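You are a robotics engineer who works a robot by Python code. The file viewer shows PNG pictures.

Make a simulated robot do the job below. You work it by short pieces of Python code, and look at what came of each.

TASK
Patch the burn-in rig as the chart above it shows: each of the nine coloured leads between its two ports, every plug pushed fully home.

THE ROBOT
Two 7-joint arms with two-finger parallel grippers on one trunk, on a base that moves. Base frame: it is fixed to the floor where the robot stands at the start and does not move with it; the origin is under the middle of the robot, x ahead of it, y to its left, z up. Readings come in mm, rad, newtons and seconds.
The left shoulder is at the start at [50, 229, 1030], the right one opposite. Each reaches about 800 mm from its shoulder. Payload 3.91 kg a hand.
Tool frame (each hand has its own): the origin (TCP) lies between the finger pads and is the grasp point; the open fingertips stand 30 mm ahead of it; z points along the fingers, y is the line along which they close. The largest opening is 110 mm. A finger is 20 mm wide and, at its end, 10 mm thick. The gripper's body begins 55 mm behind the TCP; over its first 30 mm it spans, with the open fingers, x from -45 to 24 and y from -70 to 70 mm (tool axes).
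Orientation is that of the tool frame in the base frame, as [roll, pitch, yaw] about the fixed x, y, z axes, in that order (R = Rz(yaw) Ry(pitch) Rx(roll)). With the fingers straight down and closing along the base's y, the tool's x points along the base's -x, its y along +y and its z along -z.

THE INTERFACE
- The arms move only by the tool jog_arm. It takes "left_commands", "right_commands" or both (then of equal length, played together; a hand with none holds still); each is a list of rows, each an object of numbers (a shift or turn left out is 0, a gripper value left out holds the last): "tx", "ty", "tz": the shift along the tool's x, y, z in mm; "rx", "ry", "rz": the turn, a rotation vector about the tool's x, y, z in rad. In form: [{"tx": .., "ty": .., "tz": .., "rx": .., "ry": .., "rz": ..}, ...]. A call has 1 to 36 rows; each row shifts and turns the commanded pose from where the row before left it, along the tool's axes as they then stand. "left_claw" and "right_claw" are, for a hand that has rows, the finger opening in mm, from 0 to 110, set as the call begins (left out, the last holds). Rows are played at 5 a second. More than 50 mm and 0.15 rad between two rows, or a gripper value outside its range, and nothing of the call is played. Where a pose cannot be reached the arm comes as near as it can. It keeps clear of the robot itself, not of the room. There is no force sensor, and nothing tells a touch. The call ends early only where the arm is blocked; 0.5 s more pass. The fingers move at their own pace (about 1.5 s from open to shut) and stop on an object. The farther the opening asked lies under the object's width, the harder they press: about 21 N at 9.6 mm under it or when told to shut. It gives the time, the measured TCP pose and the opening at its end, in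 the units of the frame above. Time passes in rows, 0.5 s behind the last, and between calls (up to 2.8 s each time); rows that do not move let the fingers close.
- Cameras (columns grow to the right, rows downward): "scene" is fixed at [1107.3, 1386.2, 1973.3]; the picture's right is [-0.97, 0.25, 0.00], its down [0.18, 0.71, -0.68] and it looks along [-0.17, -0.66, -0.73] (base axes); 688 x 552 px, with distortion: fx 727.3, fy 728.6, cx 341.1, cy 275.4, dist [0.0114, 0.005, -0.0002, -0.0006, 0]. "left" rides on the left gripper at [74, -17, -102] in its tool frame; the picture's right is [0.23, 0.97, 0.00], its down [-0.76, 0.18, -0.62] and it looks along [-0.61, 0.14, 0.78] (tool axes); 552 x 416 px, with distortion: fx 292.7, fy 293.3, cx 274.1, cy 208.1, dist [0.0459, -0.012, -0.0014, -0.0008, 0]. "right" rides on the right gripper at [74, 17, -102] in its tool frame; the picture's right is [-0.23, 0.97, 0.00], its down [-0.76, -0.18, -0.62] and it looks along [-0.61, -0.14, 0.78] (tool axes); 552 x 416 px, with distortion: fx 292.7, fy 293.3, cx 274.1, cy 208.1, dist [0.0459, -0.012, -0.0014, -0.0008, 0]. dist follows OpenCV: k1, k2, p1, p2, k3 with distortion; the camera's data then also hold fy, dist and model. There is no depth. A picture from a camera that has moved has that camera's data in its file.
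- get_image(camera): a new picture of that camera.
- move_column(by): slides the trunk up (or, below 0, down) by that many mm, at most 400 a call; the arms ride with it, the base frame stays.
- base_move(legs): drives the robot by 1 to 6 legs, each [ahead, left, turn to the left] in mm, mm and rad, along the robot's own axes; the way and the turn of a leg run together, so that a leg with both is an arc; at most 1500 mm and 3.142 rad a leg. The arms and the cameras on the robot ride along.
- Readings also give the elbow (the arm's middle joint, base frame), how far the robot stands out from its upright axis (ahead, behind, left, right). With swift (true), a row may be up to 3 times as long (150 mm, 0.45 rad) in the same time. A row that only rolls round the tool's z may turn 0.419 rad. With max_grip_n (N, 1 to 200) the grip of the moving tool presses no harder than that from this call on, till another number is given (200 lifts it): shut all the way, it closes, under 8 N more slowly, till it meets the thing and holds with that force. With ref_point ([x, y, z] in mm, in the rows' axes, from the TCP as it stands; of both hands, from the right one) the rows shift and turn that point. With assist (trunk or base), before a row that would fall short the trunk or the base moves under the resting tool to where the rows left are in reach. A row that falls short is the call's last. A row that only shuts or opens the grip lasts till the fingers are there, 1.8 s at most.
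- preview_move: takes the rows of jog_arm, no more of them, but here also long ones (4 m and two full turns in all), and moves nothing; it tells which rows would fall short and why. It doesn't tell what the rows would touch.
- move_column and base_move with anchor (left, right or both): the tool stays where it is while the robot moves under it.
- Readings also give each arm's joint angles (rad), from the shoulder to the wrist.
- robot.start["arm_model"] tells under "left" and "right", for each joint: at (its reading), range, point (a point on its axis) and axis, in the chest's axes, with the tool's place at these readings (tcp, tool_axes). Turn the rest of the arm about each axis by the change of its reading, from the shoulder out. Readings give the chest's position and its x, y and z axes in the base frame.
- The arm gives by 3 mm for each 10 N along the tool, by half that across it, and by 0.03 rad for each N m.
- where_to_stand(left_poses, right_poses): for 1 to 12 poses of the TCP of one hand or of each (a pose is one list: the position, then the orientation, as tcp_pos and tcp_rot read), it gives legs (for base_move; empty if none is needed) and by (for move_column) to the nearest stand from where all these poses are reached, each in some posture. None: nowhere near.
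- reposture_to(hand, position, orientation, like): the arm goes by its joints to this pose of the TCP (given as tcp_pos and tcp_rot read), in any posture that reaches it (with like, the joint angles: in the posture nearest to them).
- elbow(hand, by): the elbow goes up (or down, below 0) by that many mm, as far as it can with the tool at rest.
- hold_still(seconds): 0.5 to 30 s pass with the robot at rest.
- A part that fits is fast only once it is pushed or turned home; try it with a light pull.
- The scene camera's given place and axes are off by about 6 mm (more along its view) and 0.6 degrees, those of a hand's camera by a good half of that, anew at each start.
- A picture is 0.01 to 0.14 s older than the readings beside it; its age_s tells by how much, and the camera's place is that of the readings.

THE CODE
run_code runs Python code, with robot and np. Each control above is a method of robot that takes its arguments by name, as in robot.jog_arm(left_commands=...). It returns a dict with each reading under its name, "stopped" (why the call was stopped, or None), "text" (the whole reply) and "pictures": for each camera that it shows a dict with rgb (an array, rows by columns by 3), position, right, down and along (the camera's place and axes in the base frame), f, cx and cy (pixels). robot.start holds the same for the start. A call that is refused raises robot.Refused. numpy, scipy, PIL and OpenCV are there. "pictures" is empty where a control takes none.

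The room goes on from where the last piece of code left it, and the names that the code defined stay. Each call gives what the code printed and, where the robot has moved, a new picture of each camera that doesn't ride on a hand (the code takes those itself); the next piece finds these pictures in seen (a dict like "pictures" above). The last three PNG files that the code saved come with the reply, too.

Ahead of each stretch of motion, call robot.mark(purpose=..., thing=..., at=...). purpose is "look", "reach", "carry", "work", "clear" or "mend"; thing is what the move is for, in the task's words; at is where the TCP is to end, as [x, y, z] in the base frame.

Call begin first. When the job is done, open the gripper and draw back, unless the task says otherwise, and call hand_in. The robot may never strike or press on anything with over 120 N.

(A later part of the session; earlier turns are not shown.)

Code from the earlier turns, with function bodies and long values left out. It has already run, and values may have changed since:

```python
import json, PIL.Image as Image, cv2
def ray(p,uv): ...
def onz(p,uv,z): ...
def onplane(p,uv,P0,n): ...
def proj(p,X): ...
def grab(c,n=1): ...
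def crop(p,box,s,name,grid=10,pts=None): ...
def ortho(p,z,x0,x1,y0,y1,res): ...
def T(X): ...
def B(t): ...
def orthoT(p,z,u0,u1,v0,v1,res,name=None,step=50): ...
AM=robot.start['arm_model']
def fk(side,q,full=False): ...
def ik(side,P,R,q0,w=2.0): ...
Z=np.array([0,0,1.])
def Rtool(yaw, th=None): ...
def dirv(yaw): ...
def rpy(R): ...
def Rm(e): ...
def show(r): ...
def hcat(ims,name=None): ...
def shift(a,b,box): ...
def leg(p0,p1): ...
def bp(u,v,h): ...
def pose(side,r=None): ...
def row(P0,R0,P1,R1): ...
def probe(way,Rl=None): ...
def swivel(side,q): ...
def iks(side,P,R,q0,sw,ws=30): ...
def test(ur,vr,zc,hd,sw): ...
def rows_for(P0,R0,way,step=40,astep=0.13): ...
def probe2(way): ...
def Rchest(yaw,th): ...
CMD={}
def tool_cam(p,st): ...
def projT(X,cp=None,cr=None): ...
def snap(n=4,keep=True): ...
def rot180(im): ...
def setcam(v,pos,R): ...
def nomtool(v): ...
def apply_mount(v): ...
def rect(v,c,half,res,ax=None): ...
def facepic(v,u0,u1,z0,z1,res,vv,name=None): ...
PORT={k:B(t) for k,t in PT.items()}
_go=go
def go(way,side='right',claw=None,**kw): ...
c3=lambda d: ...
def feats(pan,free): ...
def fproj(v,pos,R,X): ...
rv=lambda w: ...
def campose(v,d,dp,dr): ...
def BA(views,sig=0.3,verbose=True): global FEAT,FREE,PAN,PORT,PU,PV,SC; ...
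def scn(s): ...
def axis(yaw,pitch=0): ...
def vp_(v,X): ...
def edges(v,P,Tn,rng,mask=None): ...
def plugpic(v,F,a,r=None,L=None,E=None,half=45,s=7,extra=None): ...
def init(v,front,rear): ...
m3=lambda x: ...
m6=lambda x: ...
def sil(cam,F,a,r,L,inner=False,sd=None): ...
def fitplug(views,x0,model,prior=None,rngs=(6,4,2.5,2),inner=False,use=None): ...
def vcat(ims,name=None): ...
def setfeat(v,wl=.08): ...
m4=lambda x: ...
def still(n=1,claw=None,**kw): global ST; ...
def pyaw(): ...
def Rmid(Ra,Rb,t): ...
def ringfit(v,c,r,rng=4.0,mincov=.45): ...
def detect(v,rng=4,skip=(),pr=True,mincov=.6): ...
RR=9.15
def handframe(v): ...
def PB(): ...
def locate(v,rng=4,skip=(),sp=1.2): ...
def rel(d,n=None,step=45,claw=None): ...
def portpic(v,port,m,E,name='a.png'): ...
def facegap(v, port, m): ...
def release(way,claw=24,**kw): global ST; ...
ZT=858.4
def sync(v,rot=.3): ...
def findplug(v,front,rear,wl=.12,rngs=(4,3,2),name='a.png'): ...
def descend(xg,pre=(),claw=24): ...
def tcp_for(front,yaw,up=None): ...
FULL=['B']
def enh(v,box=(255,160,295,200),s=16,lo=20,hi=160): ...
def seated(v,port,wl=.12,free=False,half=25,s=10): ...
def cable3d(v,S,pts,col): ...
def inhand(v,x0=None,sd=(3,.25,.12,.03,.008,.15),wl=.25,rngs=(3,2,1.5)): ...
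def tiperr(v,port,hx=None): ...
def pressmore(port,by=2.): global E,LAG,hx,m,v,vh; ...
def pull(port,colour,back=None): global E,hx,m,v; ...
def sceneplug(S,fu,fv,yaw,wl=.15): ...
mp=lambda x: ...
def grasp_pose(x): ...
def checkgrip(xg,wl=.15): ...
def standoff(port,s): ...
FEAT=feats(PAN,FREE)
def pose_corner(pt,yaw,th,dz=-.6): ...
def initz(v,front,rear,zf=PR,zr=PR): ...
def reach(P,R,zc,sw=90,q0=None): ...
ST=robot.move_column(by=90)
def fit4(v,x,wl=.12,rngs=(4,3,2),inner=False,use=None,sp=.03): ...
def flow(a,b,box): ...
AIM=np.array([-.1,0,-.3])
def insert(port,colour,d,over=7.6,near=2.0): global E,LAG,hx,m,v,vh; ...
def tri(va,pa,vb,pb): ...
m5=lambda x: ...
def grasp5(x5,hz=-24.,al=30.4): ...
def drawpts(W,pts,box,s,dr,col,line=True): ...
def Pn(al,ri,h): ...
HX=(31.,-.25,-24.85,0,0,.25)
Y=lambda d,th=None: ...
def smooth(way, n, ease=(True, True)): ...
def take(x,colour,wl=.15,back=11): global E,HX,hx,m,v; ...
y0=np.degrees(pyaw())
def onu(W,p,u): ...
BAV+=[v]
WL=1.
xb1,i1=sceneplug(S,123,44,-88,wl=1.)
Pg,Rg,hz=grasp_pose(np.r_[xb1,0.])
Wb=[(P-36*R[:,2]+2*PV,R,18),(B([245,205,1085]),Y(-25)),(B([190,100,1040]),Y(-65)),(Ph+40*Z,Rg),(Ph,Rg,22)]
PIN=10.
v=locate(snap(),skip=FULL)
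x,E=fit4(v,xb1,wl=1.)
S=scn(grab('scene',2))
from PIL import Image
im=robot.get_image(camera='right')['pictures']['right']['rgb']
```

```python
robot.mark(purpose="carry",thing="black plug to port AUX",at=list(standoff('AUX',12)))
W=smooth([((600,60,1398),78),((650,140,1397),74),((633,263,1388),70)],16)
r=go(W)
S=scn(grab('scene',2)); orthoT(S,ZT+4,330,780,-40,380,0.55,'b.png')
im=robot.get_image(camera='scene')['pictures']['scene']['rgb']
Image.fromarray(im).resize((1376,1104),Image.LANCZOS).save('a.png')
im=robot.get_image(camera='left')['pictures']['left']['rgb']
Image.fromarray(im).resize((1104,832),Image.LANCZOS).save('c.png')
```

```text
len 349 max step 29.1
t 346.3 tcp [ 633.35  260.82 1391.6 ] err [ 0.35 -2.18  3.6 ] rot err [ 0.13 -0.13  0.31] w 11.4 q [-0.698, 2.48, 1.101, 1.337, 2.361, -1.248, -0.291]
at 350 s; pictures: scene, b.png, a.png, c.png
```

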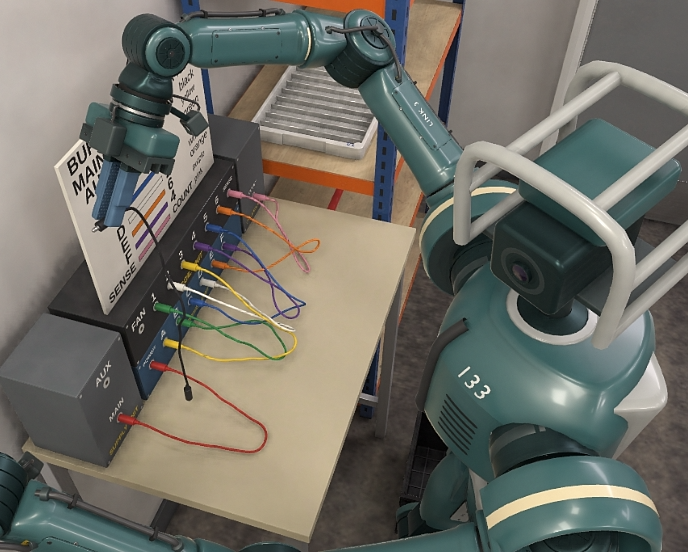

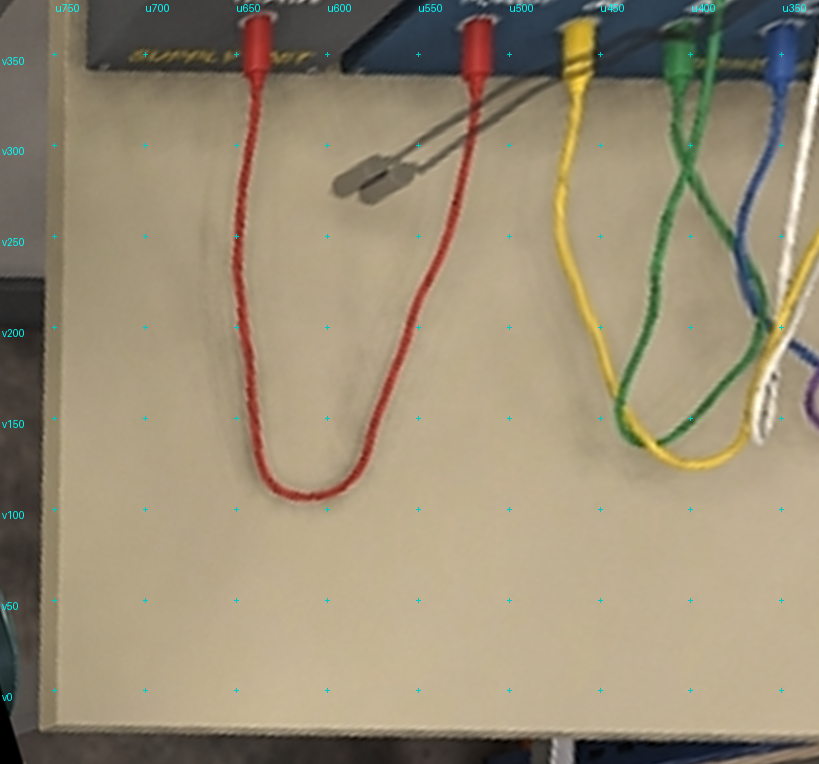

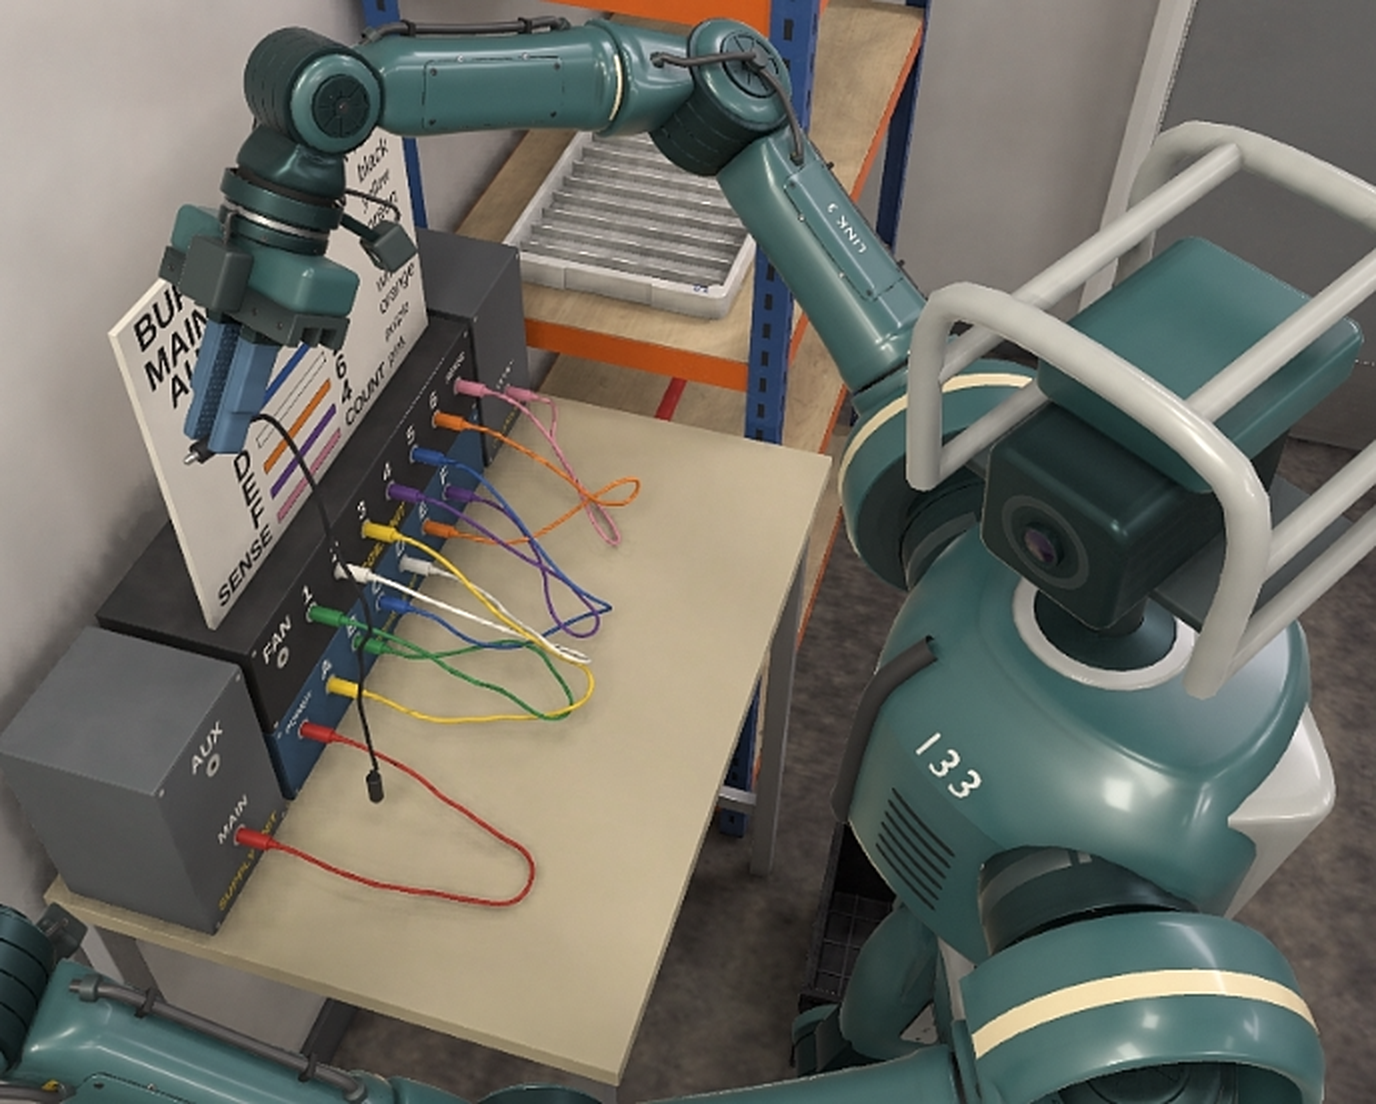

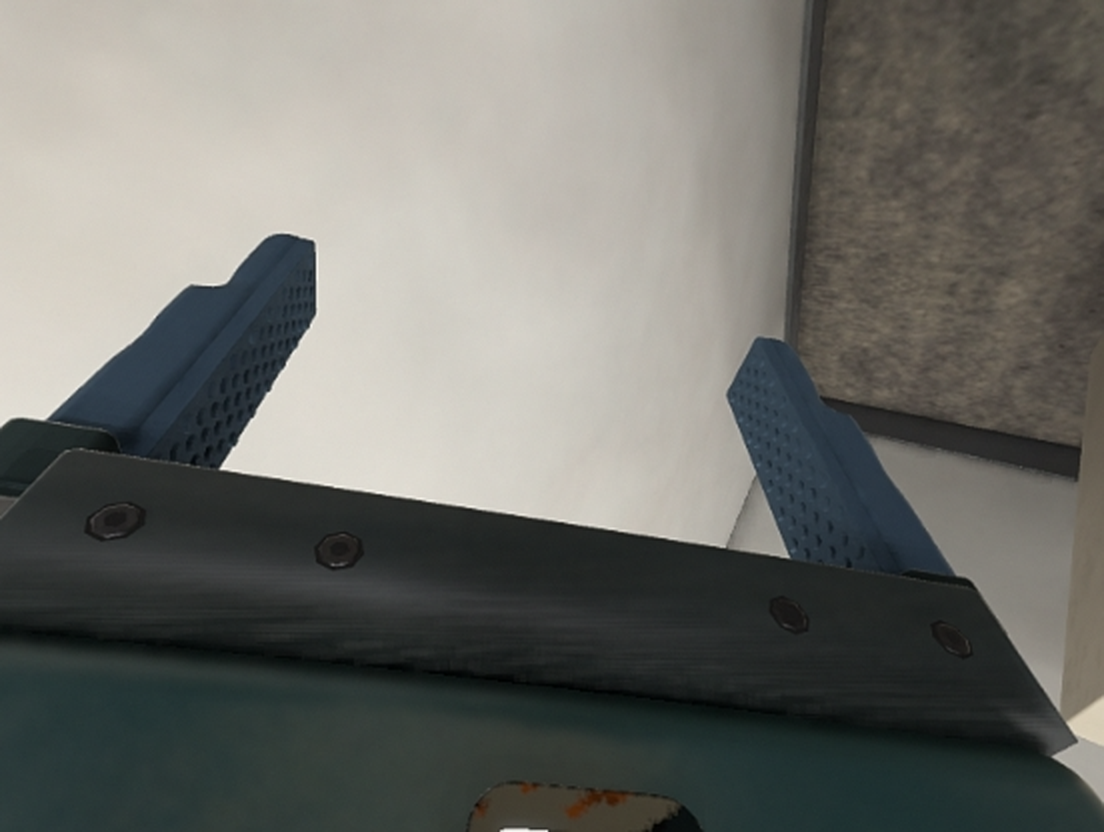

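```python
Ri=Rtool(pyaw());Pi=standoff('AUX',12);Pa=T(Pi-26*PV);print(T(Pi),Pa,y0)
W=smooth([((638,247,1350),68),((658,207,1295),62),((688,165,1205),48),((698,172,1120),25),((684,225,1062),3),(tuple(Pa),y0)],24,ease=(True,True))
print(_go(W+[(Pi,Ri,12)],'right',preview=True))
for w in W: print(np.round(T(w[0])))
```

```text
[ 666.27  289.84 1043.87] [ 666.65  263.84 1043.87] -0.8440915387622685
len 428 max step 21.4
right hand would fall short: row 16, 17, 18, 19, 20, 22, 25, 27 (row 16: joint 1, 2 at its end (1 is at the shoulder); short by 11.0 mm and 0.052 rad; another posture of the arm reaches the last pose; with assist the robot looks for a place from which the rows are in reach)
[ 633.  262. 1384.]
[ 634.  258. 1376.]
[ 636.  254. 1364.]
[ 638.  246. 1349.]
[ 643.  235. 1332.]
[ 649.  223. 1315.]
[ 656.  210. 1299.]
[ 663.  198. 1282.]
[ 670.  187. 1265.]
[ 676.  178. 1247.]
[ 682.  171. 1227.]
[ 688.  165. 1207.]
[ 692.  162. 1186.]
[ 695.  162. 1164.]
[ 697.  165. 1143.]
[ 698.  171. 1122.]
[ 697.  181. 1103.]
[ 694.  195. 1086.]
[ 689.  211. 1072.]
[ 683.  228. 1060.]
[ 677.  242. 1053.]
[ 672.  253. 1048.]
[ 668.  260. 1045.]
[ 667.  264. 1044.]
at 353 s; pictures: scene
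```

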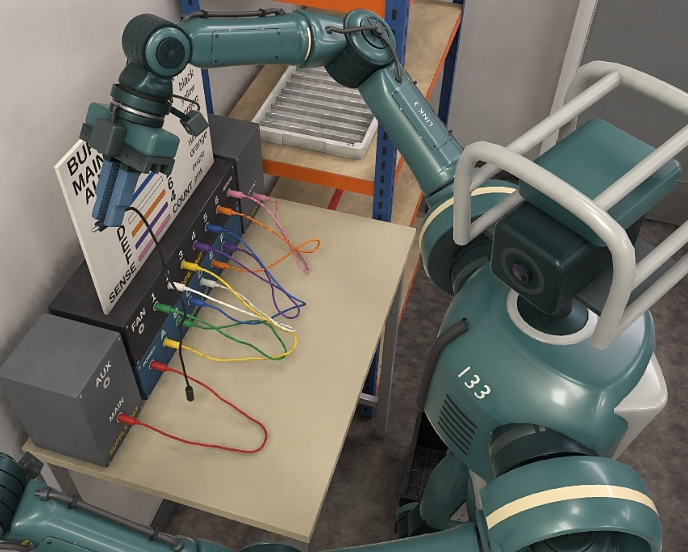

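```python
Cc=np.array(ST['chest position']);Rcc=np.array(ST['chest axes']).T if np.allclose(np.array(ST['chest axes'])[0][:2],[np.cos(-.205),np.sin(-.205)],atol=.02) else np.array(ST['chest axes'])
q0=np.array(ST['right_joint angles']);p,r=fk('right',q0);print(T(Cc+Rcc@p),np.degrees(swivel('right',q0)))
for w in [W[i] for i in (0,3,6,9,12,15,18,23)]+[(Pi,Ri)]:
    Pc=Rcc.T@(w[0]-Cc);Rl=Rcc.T@w[1];out=[]
    q=q0.copy()
    for sw in range(160,19,-20):
        q_,e=iks('right',Pc,Rl,q,np.radians(sw))
        if e<1.5 and abs(np.degrees(swivel('right',q_))-sw)<3: out.append((sw,np.round(q_,2).tolist()));q=q_
    print(np.round(T(w[0])));[print('   ',o) for o in out]
```

```text
[ 632.84  261.25 1390.64] 108.7330062737941
[ 633.  262. 1384.]
    (120, [-0.59, 2.54, 0.88, 1.36, 2.52, -1.16, -0.37])
    (100, [-0.82, 2.44, 1.29, 1.36, 2.21, -1.31, -0.21])
    (80, [-1.1, 2.43, 1.75, 1.36, 1.92, -1.51, -0.1])
[ 638.  246. 1349.]
    (120, [-0.57, 2.49, 0.86, 1.53, 2.45, -1.04, -0.26])
    (100, [-0.85, 2.38, 1.3, 1.53, 2.12, -1.22, -0.09])
[ 656.  210. 1299.]
    (120, [-0.59, 2.44, 0.9, 1.79, 2.21, -0.89, 0.09])
    (100, [-0.93, 2.33, 1.35, 1.79, 1.92, -1.13, 0.24])
[ 676.  178. 1247.]
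    (120, [-0.69, 2.45, 0.98, 1.99, 1.85, -0.83, 0.59])
    (100, [-1.06, 2.35, 1.42, 1.99, 1.63, -1.13, 0.65])
[ 692.  162. 1186.]
    (120, [-0.86, 2.53, 1.04, 2.1, 1.46, -0.9, 1.13])
[ 698.  171. 1122.]
[ 689.  211. 1072.]
[ 667.  264. 1044.]
[ 666.  290. 1044.]
at 353 s; pictures: none, as the robot has not moved
```

```python
p,r,pts=fk('right',q0,True);tp=np.array([T(Cc+Rcc@x) for x in pts]);print(np.round(tp))
qs=q0.copy();qs[1]=np.pi/2;p,r,pts=fk('right',qs,True);tp=np.array([T(Cc+Rcc@x) for x in pts]);print('singular',np.round(tp));print(np.linalg.norm(pts[3]-pts[1]),np.linalg.norm(pts[5]-pts[3]),np.linalg.norm(pts[2]-pts[1]))
# feasibility of AUX in this branch with lower trunk
rg=np.array(AM['right']['range'])
for dz in (0,50,100,150,200):
    Pc=Rcc.T@(Pi+dz*Z+20*PV-Cc);Rl=Rcc.T@Ri
    q,e=ik('right',Pc,Rl,np.array([-1.,2.5,1.2,1.7,1.5,-.9,1.3]),w=.2);print(dz,np.round(q,2),round(e,1))
Pc=Rcc.T@(Pi-Cc);Rl=Rcc.T@Ri
for sw in (20,40,60,80):
    for s in ([1.,.2,-1.,1.7,1.2,-1.5,1.3],[1.,.2,-1.,1.7,-1.5,1.5,-1.5]):
        q,e=iks('right',Pc,Rl,np.array(s),np.radians(sw));print(sw,np.round(q,2),round(e,1))
```

```text
[[ 478. -200. 1265.]
 [ 417. -178. 1265.]
 [ 379. -115. 1321.]
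 [ 308.   42. 1455.]
 [ 371.  108. 1492.]
 [ 530.  224. 1546.]
 [ 560.  235. 1501.]]
singular [[ 478. -200. 1265.]
 [ 417. -178. 1265.]
 [ 330. -147. 1265.]
 [ 131.  -57. 1273.]
 [ 119.   34. 1308.]
 [ 136.  222. 1385.]
 [ 179.  247. 1362.]]
310.59537207504593 300.6273266920172 92.9852676503111
0 [-1.12  2.54  0.85  1.81  1.14 -0.94  1.72] 67.4
50 [-1.12  2.54  0.97  1.77  1.22 -1.06  1.63] 49.2
100 [-1.12  2.54  1.1   1.73  1.27 -1.18  1.54] 36.7
150 [-1.12  2.54  1.23  1.68  1.31 -1.31  1.45] 30.3
200 [-1.12  2.54  1.37  1.63  1.34 -1.42  1.37] 29.9
20 [ 0.68  0.09 -0.46  1.65 -0.06 -1.79  0.73] 0.0
20 [ 0.87  0.34 -0.8   1.65 -2.83  1.75 -2.08] 2.1
40 [ 0.82  0.29 -0.73  1.65  0.23 -1.77  1.  ] 0.0
40 [ 0.88  0.35 -0.81  1.65 -2.83  1.75 -2.07] 0.5
60 [ 1.03  0.45 -1.05  1.65  0.5  -1.68  1.24] 0.0
60 [ 1.03  0.45 -1.05  1.65 -2.64  1.68 -1.9 ] 0.0
80 [ 1.3   0.54 -1.42  1.65  0.74 -1.53  1.46] 0.0
80 [ 1.3   0.54 -1.42  1.65 -2.4   1.53 -1.69] 0.0
at 353 s; pictures: none, as the robot has not moved
```

```python
import itertools,time
E0=np.array([131,-57,1273.]);SH=np.array([417,-178,1265.])
def wrist(P,yaw): 
    R=Y(yaw);return T(B(P)-190*R[:,2])
def cand(P,yaw):
    P=np.array(P,float);a=np.array([628,248,1350.]);b=np.array([640,215,1068.])
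    return [(tuple(a),70),(tuple(.5*(a+P)+[8,-5,8]),(70+yaw)/2),(tuple(P),yaw),(tuple(.5*(P+b)+[-10,-12,-8]),yaw*.6),(tuple(b),8),(tuple(Pa),y0)]
import io,contextlib
def sm(way,n,**k):
    with contextlib.redirect_stdout(io.StringIO()): return smooth(way,n,**k)
t0=time.time()
for P,yaw in [((505,85,1190),72),((490,85,1190),72),((470,85,1190),72),((450,85,1190),72),((505,105,1150),70),((485,105,1150),70),((460,105,1150),70),((490,125,1120),60),((470,125,1120),60),((450,125,1120),60)]:
    w=wrist(P,yaw);W=sm(cand(P,yaw),28)
    print(P,yaw,np.round([np.linalg.norm(w-E0),np.linalg.norm(w-SH)]),_go(W+[(Pi,Ri,12)],'right',preview=True)[:200])
print(time.time()-t0)
```

```text
(505, 85, 1190) 72 [300. 244.] right hand would fall short: row 24, 25, 26, 27, 28, 31 (row 24: joint 1, 2 at its end (1 is at the shoulder); short by 12.0 mm and 0.052 rad; another posture of the arm reaches the last pose; with as
(490, 85, 1190) 72 [287. 245.] right hand would fall short: row 24, 25, 26, 27, 28, 31 (row 24: joint 1, 2 at its end (1 is at the shoulder); short by 10.0 mm and 0.052 rad; another posture of the arm reaches the last pose; with as
(470, 85, 1190) 72 [269. 248.] right hand would fall short: row 24, 25, 26, 27, 28, 31 (row 24: joint 1, 2 at its end (1 is at the shoulder); short by 8.0 mm and 0.035 rad; another posture of the arm reaches the last pose; with ass
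(450, 85, 1190) 72 [252. 253.] right hand would fall short: row 24, 25, 26, 27, 28, 31 (row 24: joint 1, 2 at its end (1 is at the shoulder); short by 7.0 mm and 0.035 rad; another posture of the arm reaches the last pose; with ass
(505, 105, 1150) 70 [301. 249.] right hand would fall short: row 24, 25, 26, 27, 28, 31 (row 24: joint 1, 2 at its end (1 is at the shoulder); short by 11.0 mm and 0.052 rad; another posture of the arm reaches the last pose; with as
(485, 105, 1150) 70 [283. 251.] right hand would fall short: row 24, 25, 26, 27, 28, 31 (row 24: joint 1, 2 at its end (1 is at the shoulder); short by 10.0 mm and 0.052 rad; another posture of the arm reaches the last pose; with as
(460, 105, 1150) 70 [261. 256.] right hand would fall short: row 24, 25, 26, 27, 28, 31 (row 24: joint 1, 2 at its end (1 is at the shoulder); short by 8.0 mm and 0.035 rad; another posture of the arm reaches the last pose; with ass
(490, 125, 1120) 60 [294. 250.] right hand would fall short: row 24, 25, 26, 27, 28, 31 (row 24: joint 1, 2 at its end (1 is at the shoulder); short by 12.0 mm and 0.052 rad; another posture of the arm reaches the last pose; with as
(470, 125, 1120) 60 [276. 252.] every row is in reach
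(450, 125, 1120) 60 [258. 256.] every row is in reach
6.386756181716919
at 353 s; pictures: scene
```

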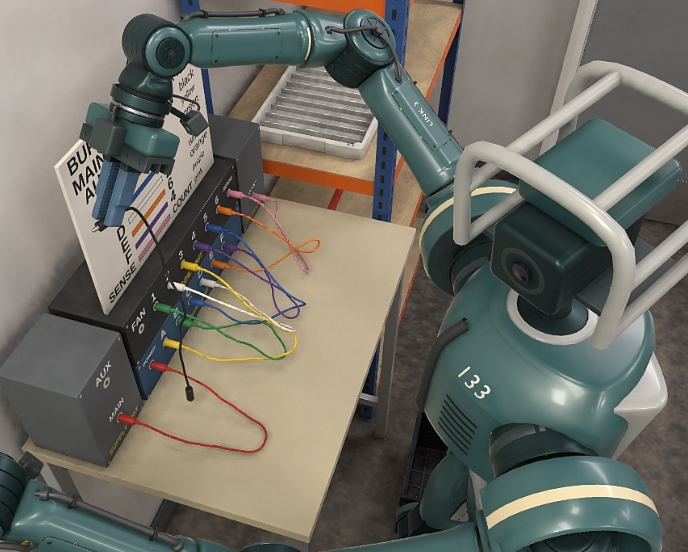

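```python
res={}
for z in (1160,1130,1100):
  for yaw in (70,55):
    print('z',z,'yaw',yaw)
    for vv in (70,100,130,160):
        s=''
        for u in (520,495,470,445):
            P=(u,vv,z);w=wrist(P,yaw)
            if np.linalg.norm(w-SH)<228: s+=' x';continue
            t=_go(sm(cand(P,yaw),28)+[(Pi,Ri,12)],'right',preview=True);s+=' O' if 'every row' in t else ' .'
        print('  v',vv,s)
```

```text
z 1160 yaw 70
  v 70  x x x .
  v 100  . . . .
  v 130  . . . .
  v 160  . . . .
z 1160 yaw 55
  v 70  x x x x
  v 100  x x x .
  v 130  . . O O
  v 160  . . . .
z 1130 yaw 70
  v 70  x x x x
  v 100  . . . .
  v 130  . . . .
  v 160  . . . .
z 1130 yaw 55
  v 70  x x x x
  v 100  x x x x
  v 130  . . O O
  v 160  . . . O
z 1100 yaw 70
  v 70  x x x x
  v 100  . . O O
  v 130  . . . O
  v 160  . . . .
z 1100 yaw 55
  v 70  x x x x
  v 100  x x x x
  v 130  . O O O
  v 160  . . O O
at 353 s; pictures: scene
```

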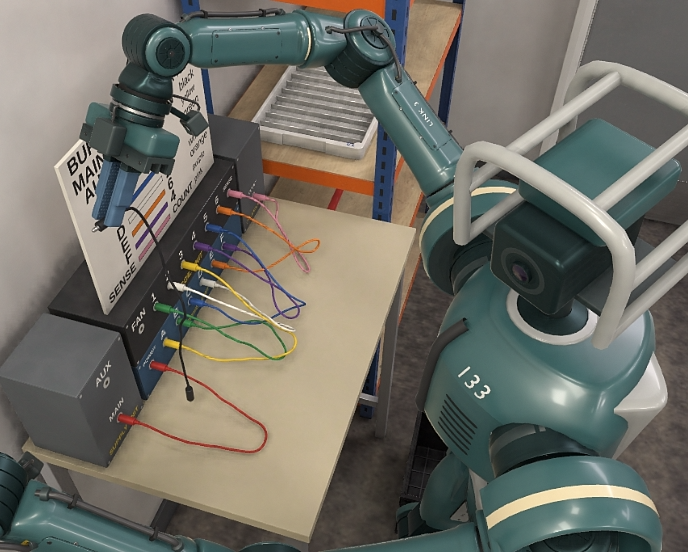

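```python
way=cand((465,132,1125),53);way[0]=((626,250,1348),70)
print(_go(sm(way,28)+[(Pi,Ri,12)],'right',preview=True))
W=smooth(way[:3],17)
r=go(W)
S=scn(grab('scene',1)); orthoT(S,ZT+4,330,780,-40,380,0.55,'b.png')
im=robot.get_image(camera='scene')['pictures']['scene']['rgb']
Image.fromarray(im).resize((1376,1104),Image.LANCZOS).save('a.png')
print(_go(sm(way[3:],14)+[(Pi,Ri,12)],'right',preview=True))
```

```text
every row is in reach
len 343 max step 26.4
t 356.4 tcp [ 466.55  130.25 1127.6 ] err [ 1.55 -1.75  2.6 ] rot err [-0.04  0.04  0.14] w 11.4 q [-0.487, 1.375, 0.642, 2.442, 1.463, -1.196, 0.188]
every row is in reach
at 357 s; pictures: scene, b.png, a.png
```

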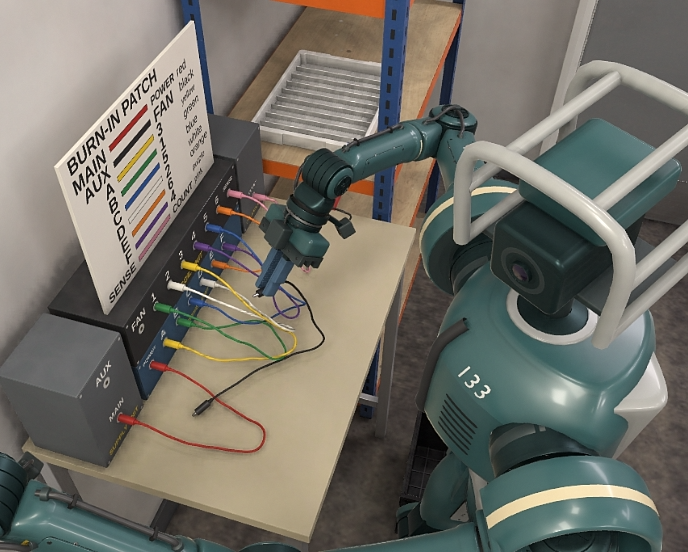

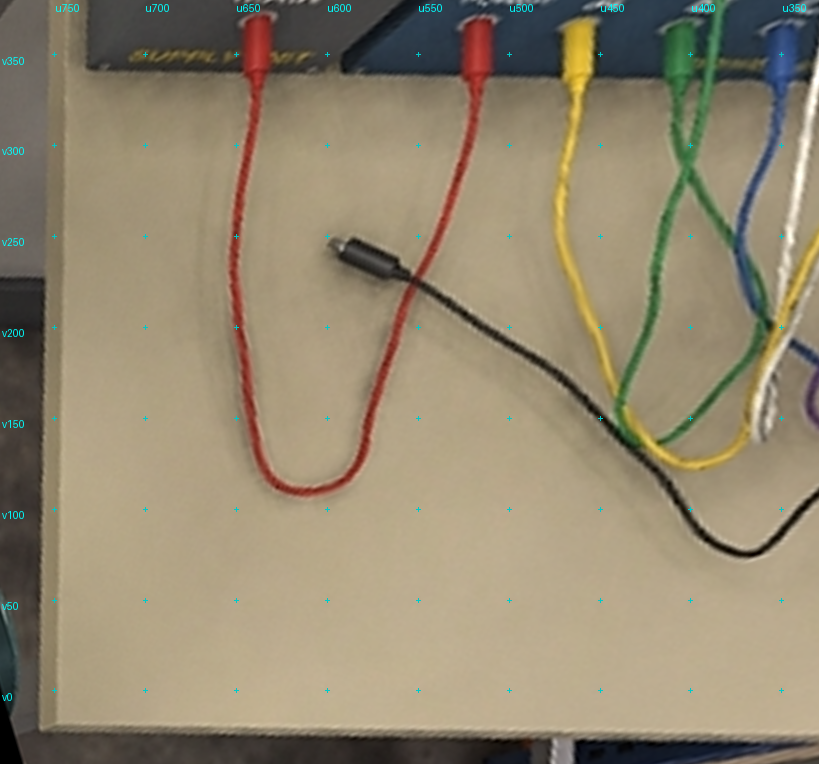

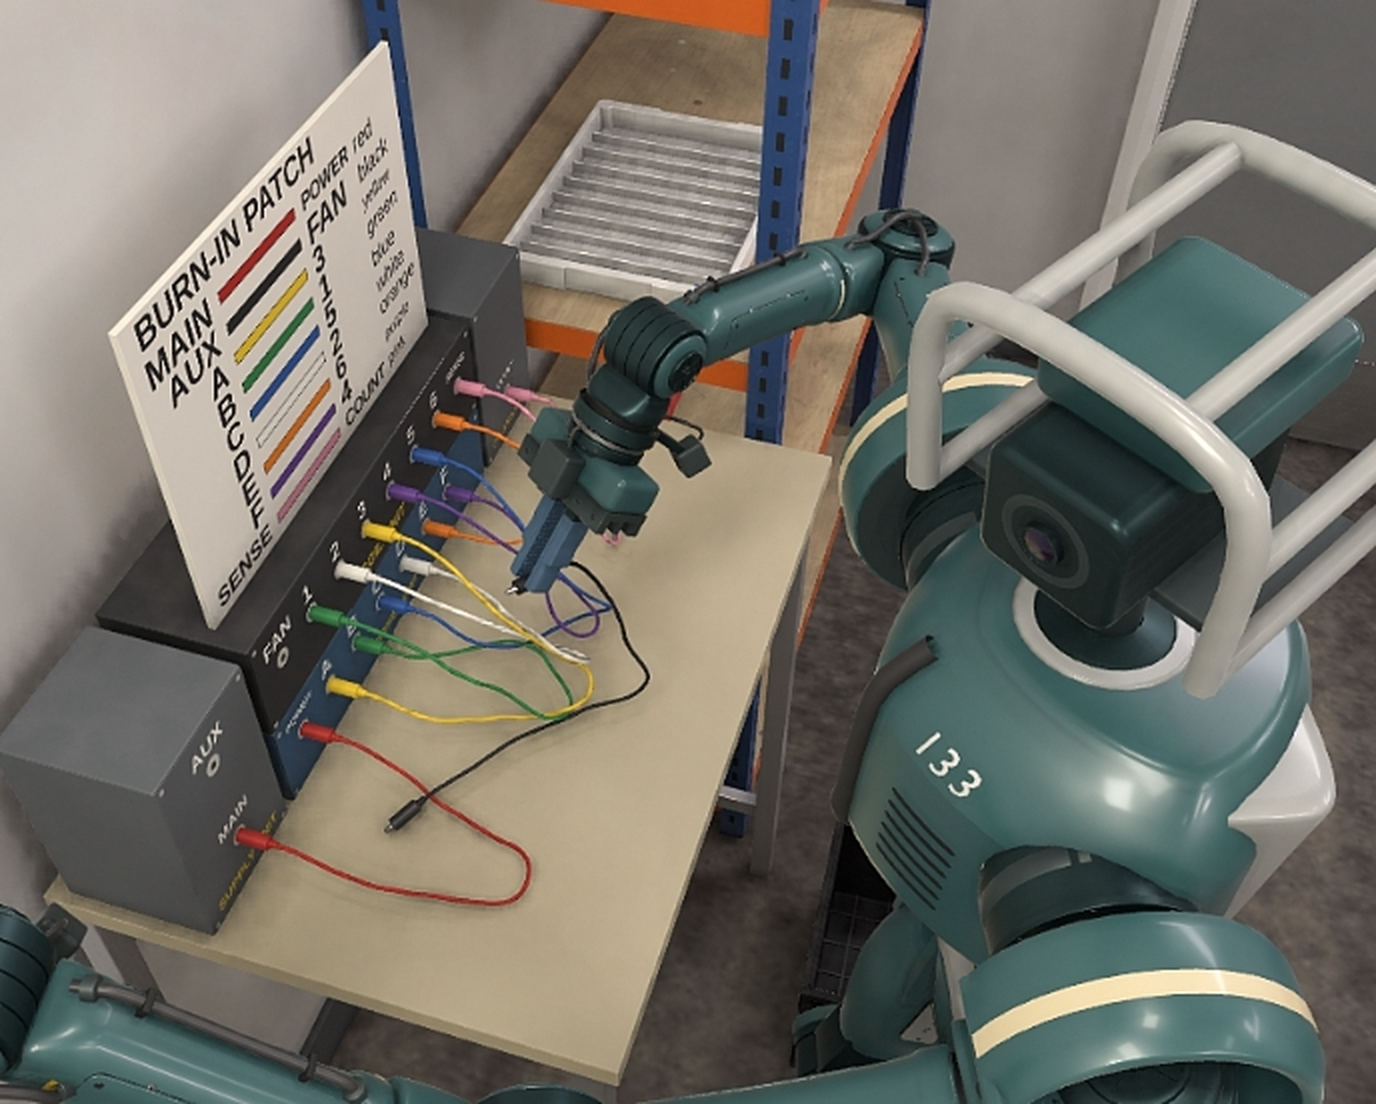

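```python
W=smooth([((560,128,1138),42),((655,158,1112),20),((678,220,1060),3),(tuple(Pa),y0)],16)
r=go(W+[(Pi,Ri,12)])
if r:
    v=locate(snap(),rng=5,skip=FULL+['AUX'])
    o=ringfit(v,PORT['AUX'],RR,2.5,.2);print(o)
    d,hx,E,m=tiperr(v,'AUX');portpic(v,'AUX',m,E)
    S=scn(grab('scene',1)); orthoT(S,ZT+4,330,780,-40,380,0.55,'b.png')
```

```text
len 331 max step 27.6
t 362.7 tcp [ 667.26  288.41 1045.5 ] err [ 0.99 -1.43  1.63] rot err [-0.03  0.01  0.12] w 11.4 q [1.089, 0.482, -1.129, 1.656, 0.553, -1.648, 1.297]
marks ['FAN', 'supBR', 'supTL', 'coilTL', 'coilBL', 'drvTL', 'drvBL'] rms 0.77 d [-0.84  0.69 -0.12] [ 0.03  0.2  -0.02]
(array([283.88, 183.81]), np.float64(9.22513340671105), np.float64(0.2916666666666667))
in hand [ 29.25  -0.   -25.17] [0.95 0.11] 0.01 0.16 | tip-port [  0.85 -12.58   1.35] axis deg [0.15 0.94]
at 363 s; pictures: scene, a.png, b.png
```

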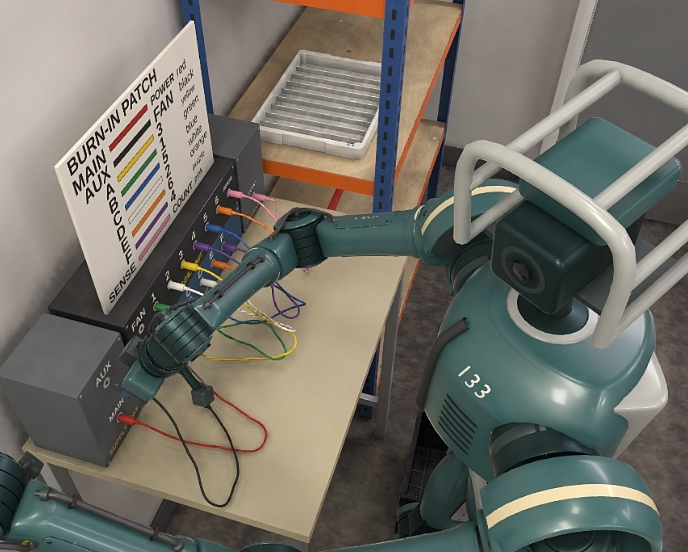

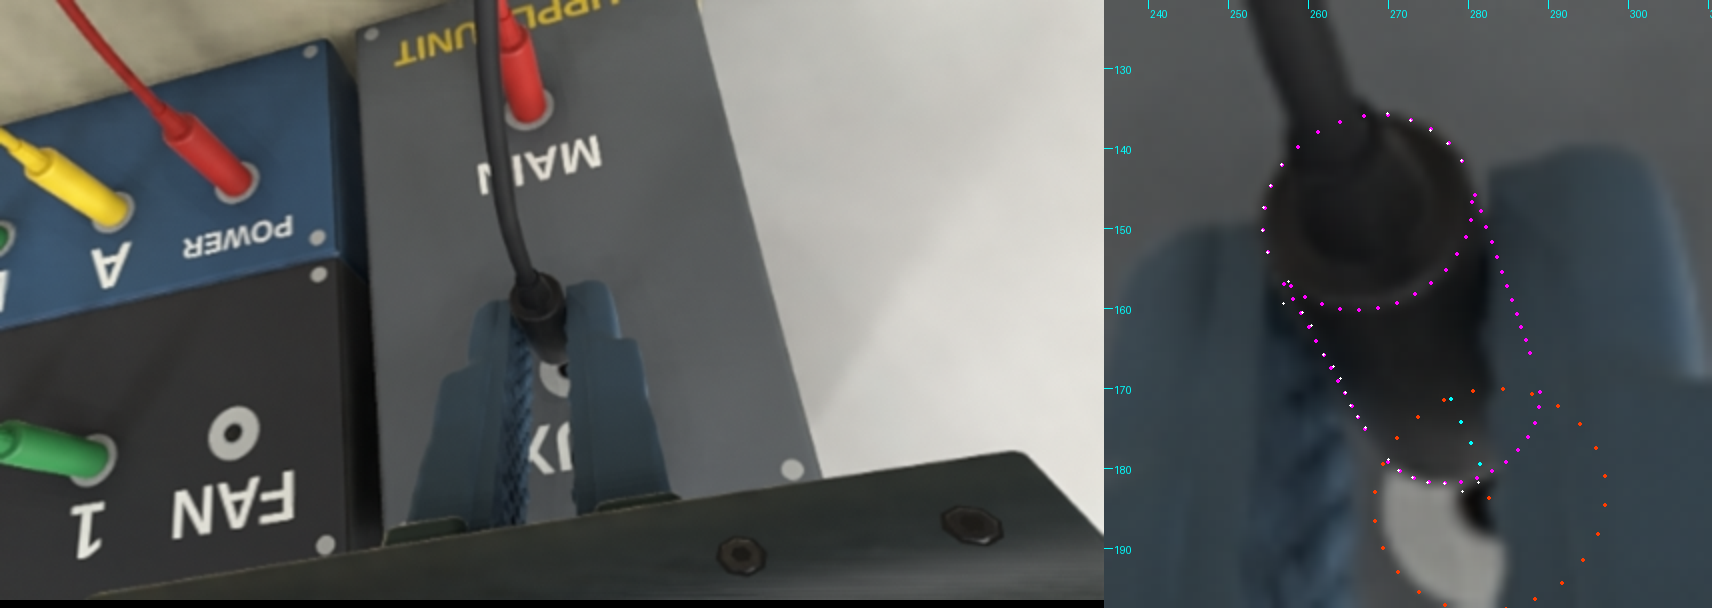

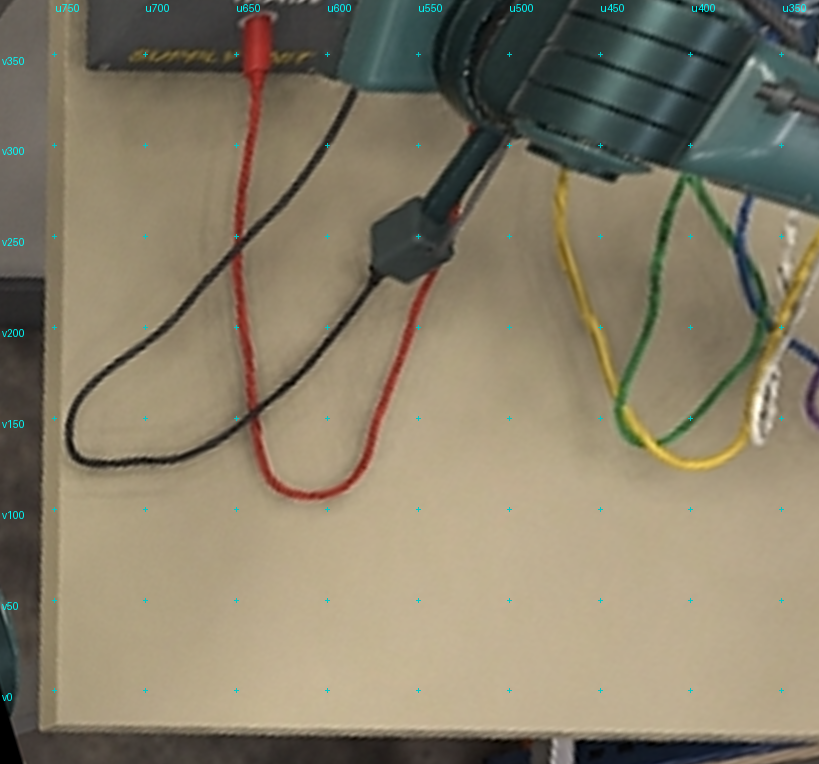

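```python
print([ (i,[k for k in w['obs'] if k in('AUX','supTL','supBR','supBL','supTR','MAIN')]) for i,w in enumerate(BAV)])
print({k:np.round(T(PORT[k]),2) for k in ('AUX','MAIN','POWER','FAN','p1','A')})
```

```text
[(0, ['MAIN', 'AUX']), (1, ['supBR', 'supBL', 'supTR']), (2, []), (3, ['supBR']), (4, []), (5, ['supBR']), (6, []), (7, []), (8, []), (9, ['MAIN', 'supBL']), (10, ['supBL', 'supBR']), (11, ['supTR']), (12, []), (13, [])]
{'AUX': array([ 665.5 ,  341.99, 1018.71]), 'MAIN': array([666.33, 342.  , 918.77]), 'POWER': array([551.57, 340.3 , 919.01]), 'FAN': array([ 551.57,  340.3 , 1019.  ]), 'p1': array([ 498.62,  339.52, 1019.  ]), 'A': array([498.62, 339.52, 919.01])}
at 363 s; pictures: none, as the robot has not moved
```

```python
v['obs']['AUX']=o[0]; BAV+=[v]; BA(BAV,sig=.15,verbose=False)
print({k:np.round(T(PORT[k]),2) for k in ('AUX','MAIN','POWER','FAN')},np.round(T(FEAT['supTL']),2))
v=locate(snap(),rng=4,skip=FULL+['AUX'])
o=ringfit(v,PORT['AUX'],RR,2.5,.2);print(o,vp_(v,PORT['AUX']))
d,hx,E,m=tiperr(v,'AUX');portpic(v,'AUX',m,E);print(AIM)
```

```text
mount [-0.63  0.42  1.3 ] +- [0.33 0.33 0.52] [-0.26 -0.11  0.06] scene [2.55 2.51 3.1 ] [ 0.07  0.87 -0.55]
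panel [551.62 338.09 918.99   0.85  52.96  99.98] +- [0.36 0.48 0.41 0.35 0.05 0.12]
rms [0.28, 1.39, 0.12, 0.07, 0.09, 0.04, 0.05, 0.03, 0.02, 0.04, 0.05, 0.02, 0.04, 0.03, 0.05, 0.05, 0.03]
{'AUX': array([ 666.69,  342.06, 1018.98]), 'MAIN': array([666.46, 342.06, 918.76]), 'POWER': array([551.62, 340.35, 918.99]), 'FAN': array([ 551.62,  340.35, 1018.97])} [ 723.75  342.91 1061.11]
marks ['FAN', 'supBR', 'supTL', 'coilTL', 'coilBL', 'drvTL', 'drvBL'] rms 0.03 d [-0.34  0.01  0.18] [-0.02  0.11 -0.01]
(array([283.84, 183.84]), np.float64(9.235319509480464), np.float64(0.2916666666666667)) [[283.83 183.8 ]]
in hand [ 29.14  -0.01 -25.17] [1.33 0.09] -0.05 0.16 | tip-port [  0.16 -13.39   1.64] axis deg [0.15 1.42]
[-0.1  0.  -0.3]
at 363 s; pictures: a.png
```

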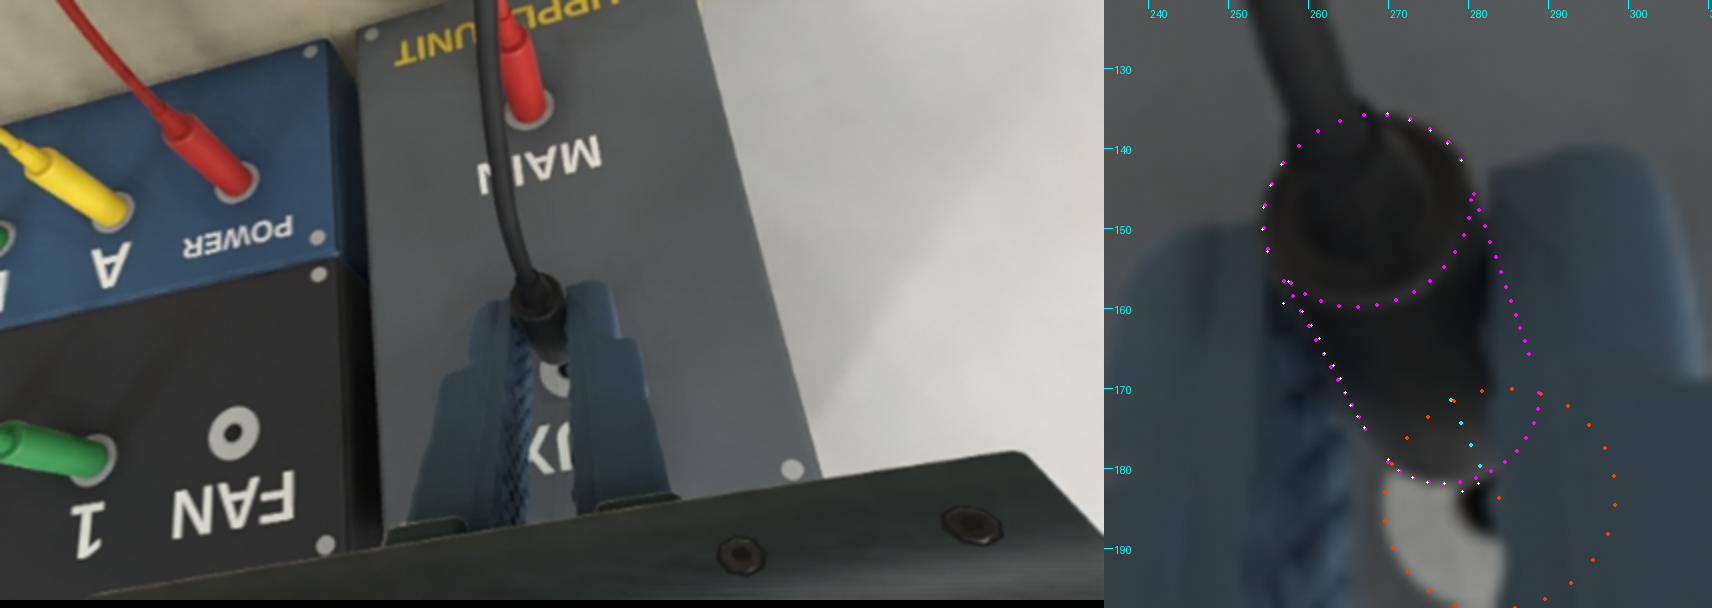

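```python
inhand.__defaults__=(None,(.8,.25,.12,.015,.008,.08),.25,(3,2,1.5))
d,hx,E,m=tiperr(v,'AUX')
ok=insert('AUX','black',d);print(ok)
```

```text
in hand [ 29.7    0.07 -25.18] [0.05 0.62] 0.23 0.23 | tip-port [  0.49 -12.82   1.  ] axis deg [0.68 0.15]
t 363.3 tcp [ 665.76  299.98 1045.  ] err [ 0.24 -0.67  2.43] rot err [-0.03  0.01  0.12] w 11.4 q [1.096, 0.476, -1.124, 1.616, 0.557, -1.623, 1.271]
marks ['FAN', 'supBR', 'supTL', 'coilTL', 'coilBL', 'drvTL', 'drvBL'] rms 0.04 d [ 0.85  1.04 -0.14] [-0.04  0.09  0.02]
in hand [ 29.42   0.03 -25.17] [0.45 0.09] 0.07 0.2 | tip-port [-0.09 -2.34  1.07] axis deg [0.2  0.56]
t 364.4 tcp [ 666.26  305.41 1042.3 ] err [ 0.88 -3.57  1.1 ] rot err [0.15 0.37 0.03] w 11.4 q [1.1, 0.468, -1.122, 1.585, 0.562, -1.611, 1.255]
marks ['FAN', 'supTR', 'supTL', 'coilTL', 'coilBL', 'drvTL', 'drvBL'] rms 0.11 d [1.01 0.51 0.79] [ 0.03  0.07 -0.06]
in hand [ 29.51   0.08 -25.18] [1.03 0.08] 0.24 0.28 | tip-port [ 0.26  3.17 -0.5 ] axis deg [0.14 0.74]
t 365.2 tcp [ 666.28  311.6  1043.8 ] err [ 1.08 -8.98  2.6 ] rot err [0.49 0.83 0.18] w 11.4 q [1.108, 0.457, -1.115, 1.541, 0.574, -1.595, 1.229]
marks ['FAN', 'supTR', 'supTL', 'coilTL', 'coilBL', 'drvTL'] rms 0.05 d [ 0.9  -0.83 -0.91] [ 0.03  0.06 -0.02]
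in hand [ 29.58   0.15 -25.17] [0.25 0.13] 0.25 0.38 | tip-port [ 0.42  9.93 -0.68] axis deg [ 0.18 -0.65]
gap 1.3 side 0.53 range bias -1.37
lag 7.7
False
at 365 s; pictures: scene, a.png
```

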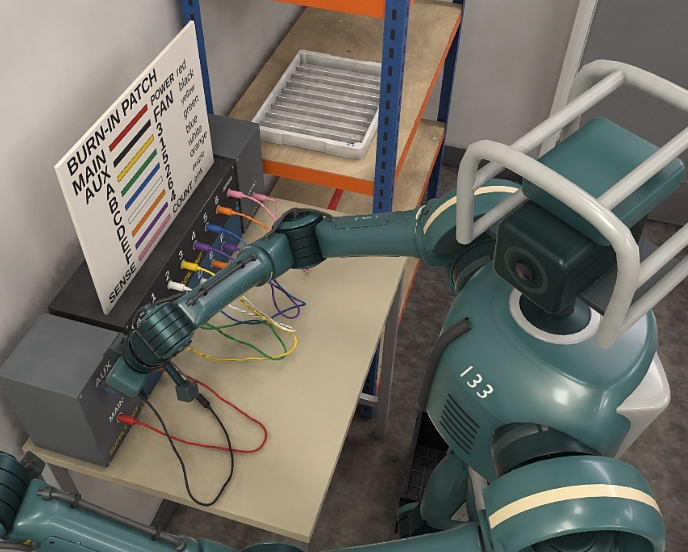

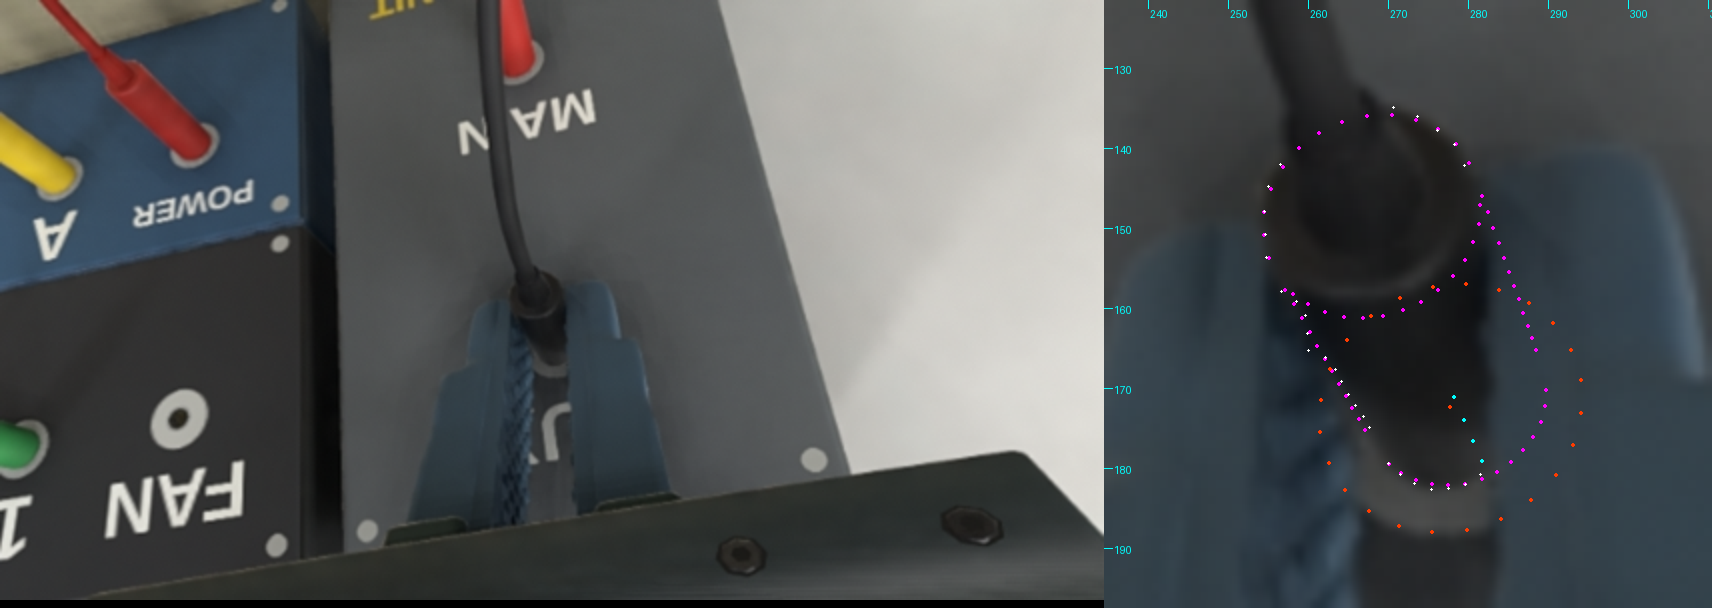

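```python
ims=[robot.get_image(camera='right')['pictures']['right']['rgb'].astype(float) for _ in range(4)]
a=np.mean(ims,0);a0=BAV[-1]['rgb'].astype(float)
def cz(a,lo=15,hi=100):
    c=np.clip((a[125:200,240:305]-lo)/(hi-lo),0,1)*255
    return cv2.resize(c.astype(np.uint8),None,fx=11,fy=11,interpolation=cv2.INTER_CUBIC)
Image.fromarray(np.hstack([cz(a0),cz(a)])).save('c.png')
print(np.round(a[150:194,274:278].mean((1,2))))
print(np.round(a0[150:194,274:278].mean((1,2))))
```

```text
[31. 32. 33. 34. 38. 39. 37. 30. 24. 24. 24. 24. 24. 24. 24. 23. 23. 23. 23. 22. 23. 23. 24. 25. 28. 31. 35. 37. 38. 37. 37. 36. 42. 62. 69. 71. 71. 71. 59.
 42. 38. 38. 39. 39.]
[ 32.  32.  32.  32.  33.  36.  39.  37.  32.  26.  24.  24.  25.  25.  26.  26.  26.  27.  28.  29.  31.  32.  34.  36.  39.  42.  46.  48.  49.  50.  48.
  60. 103. 134. 136. 133. 134. 135. 135. 136. 136. 135. 137. 139.]
at 365 s; pictures: c.png
```

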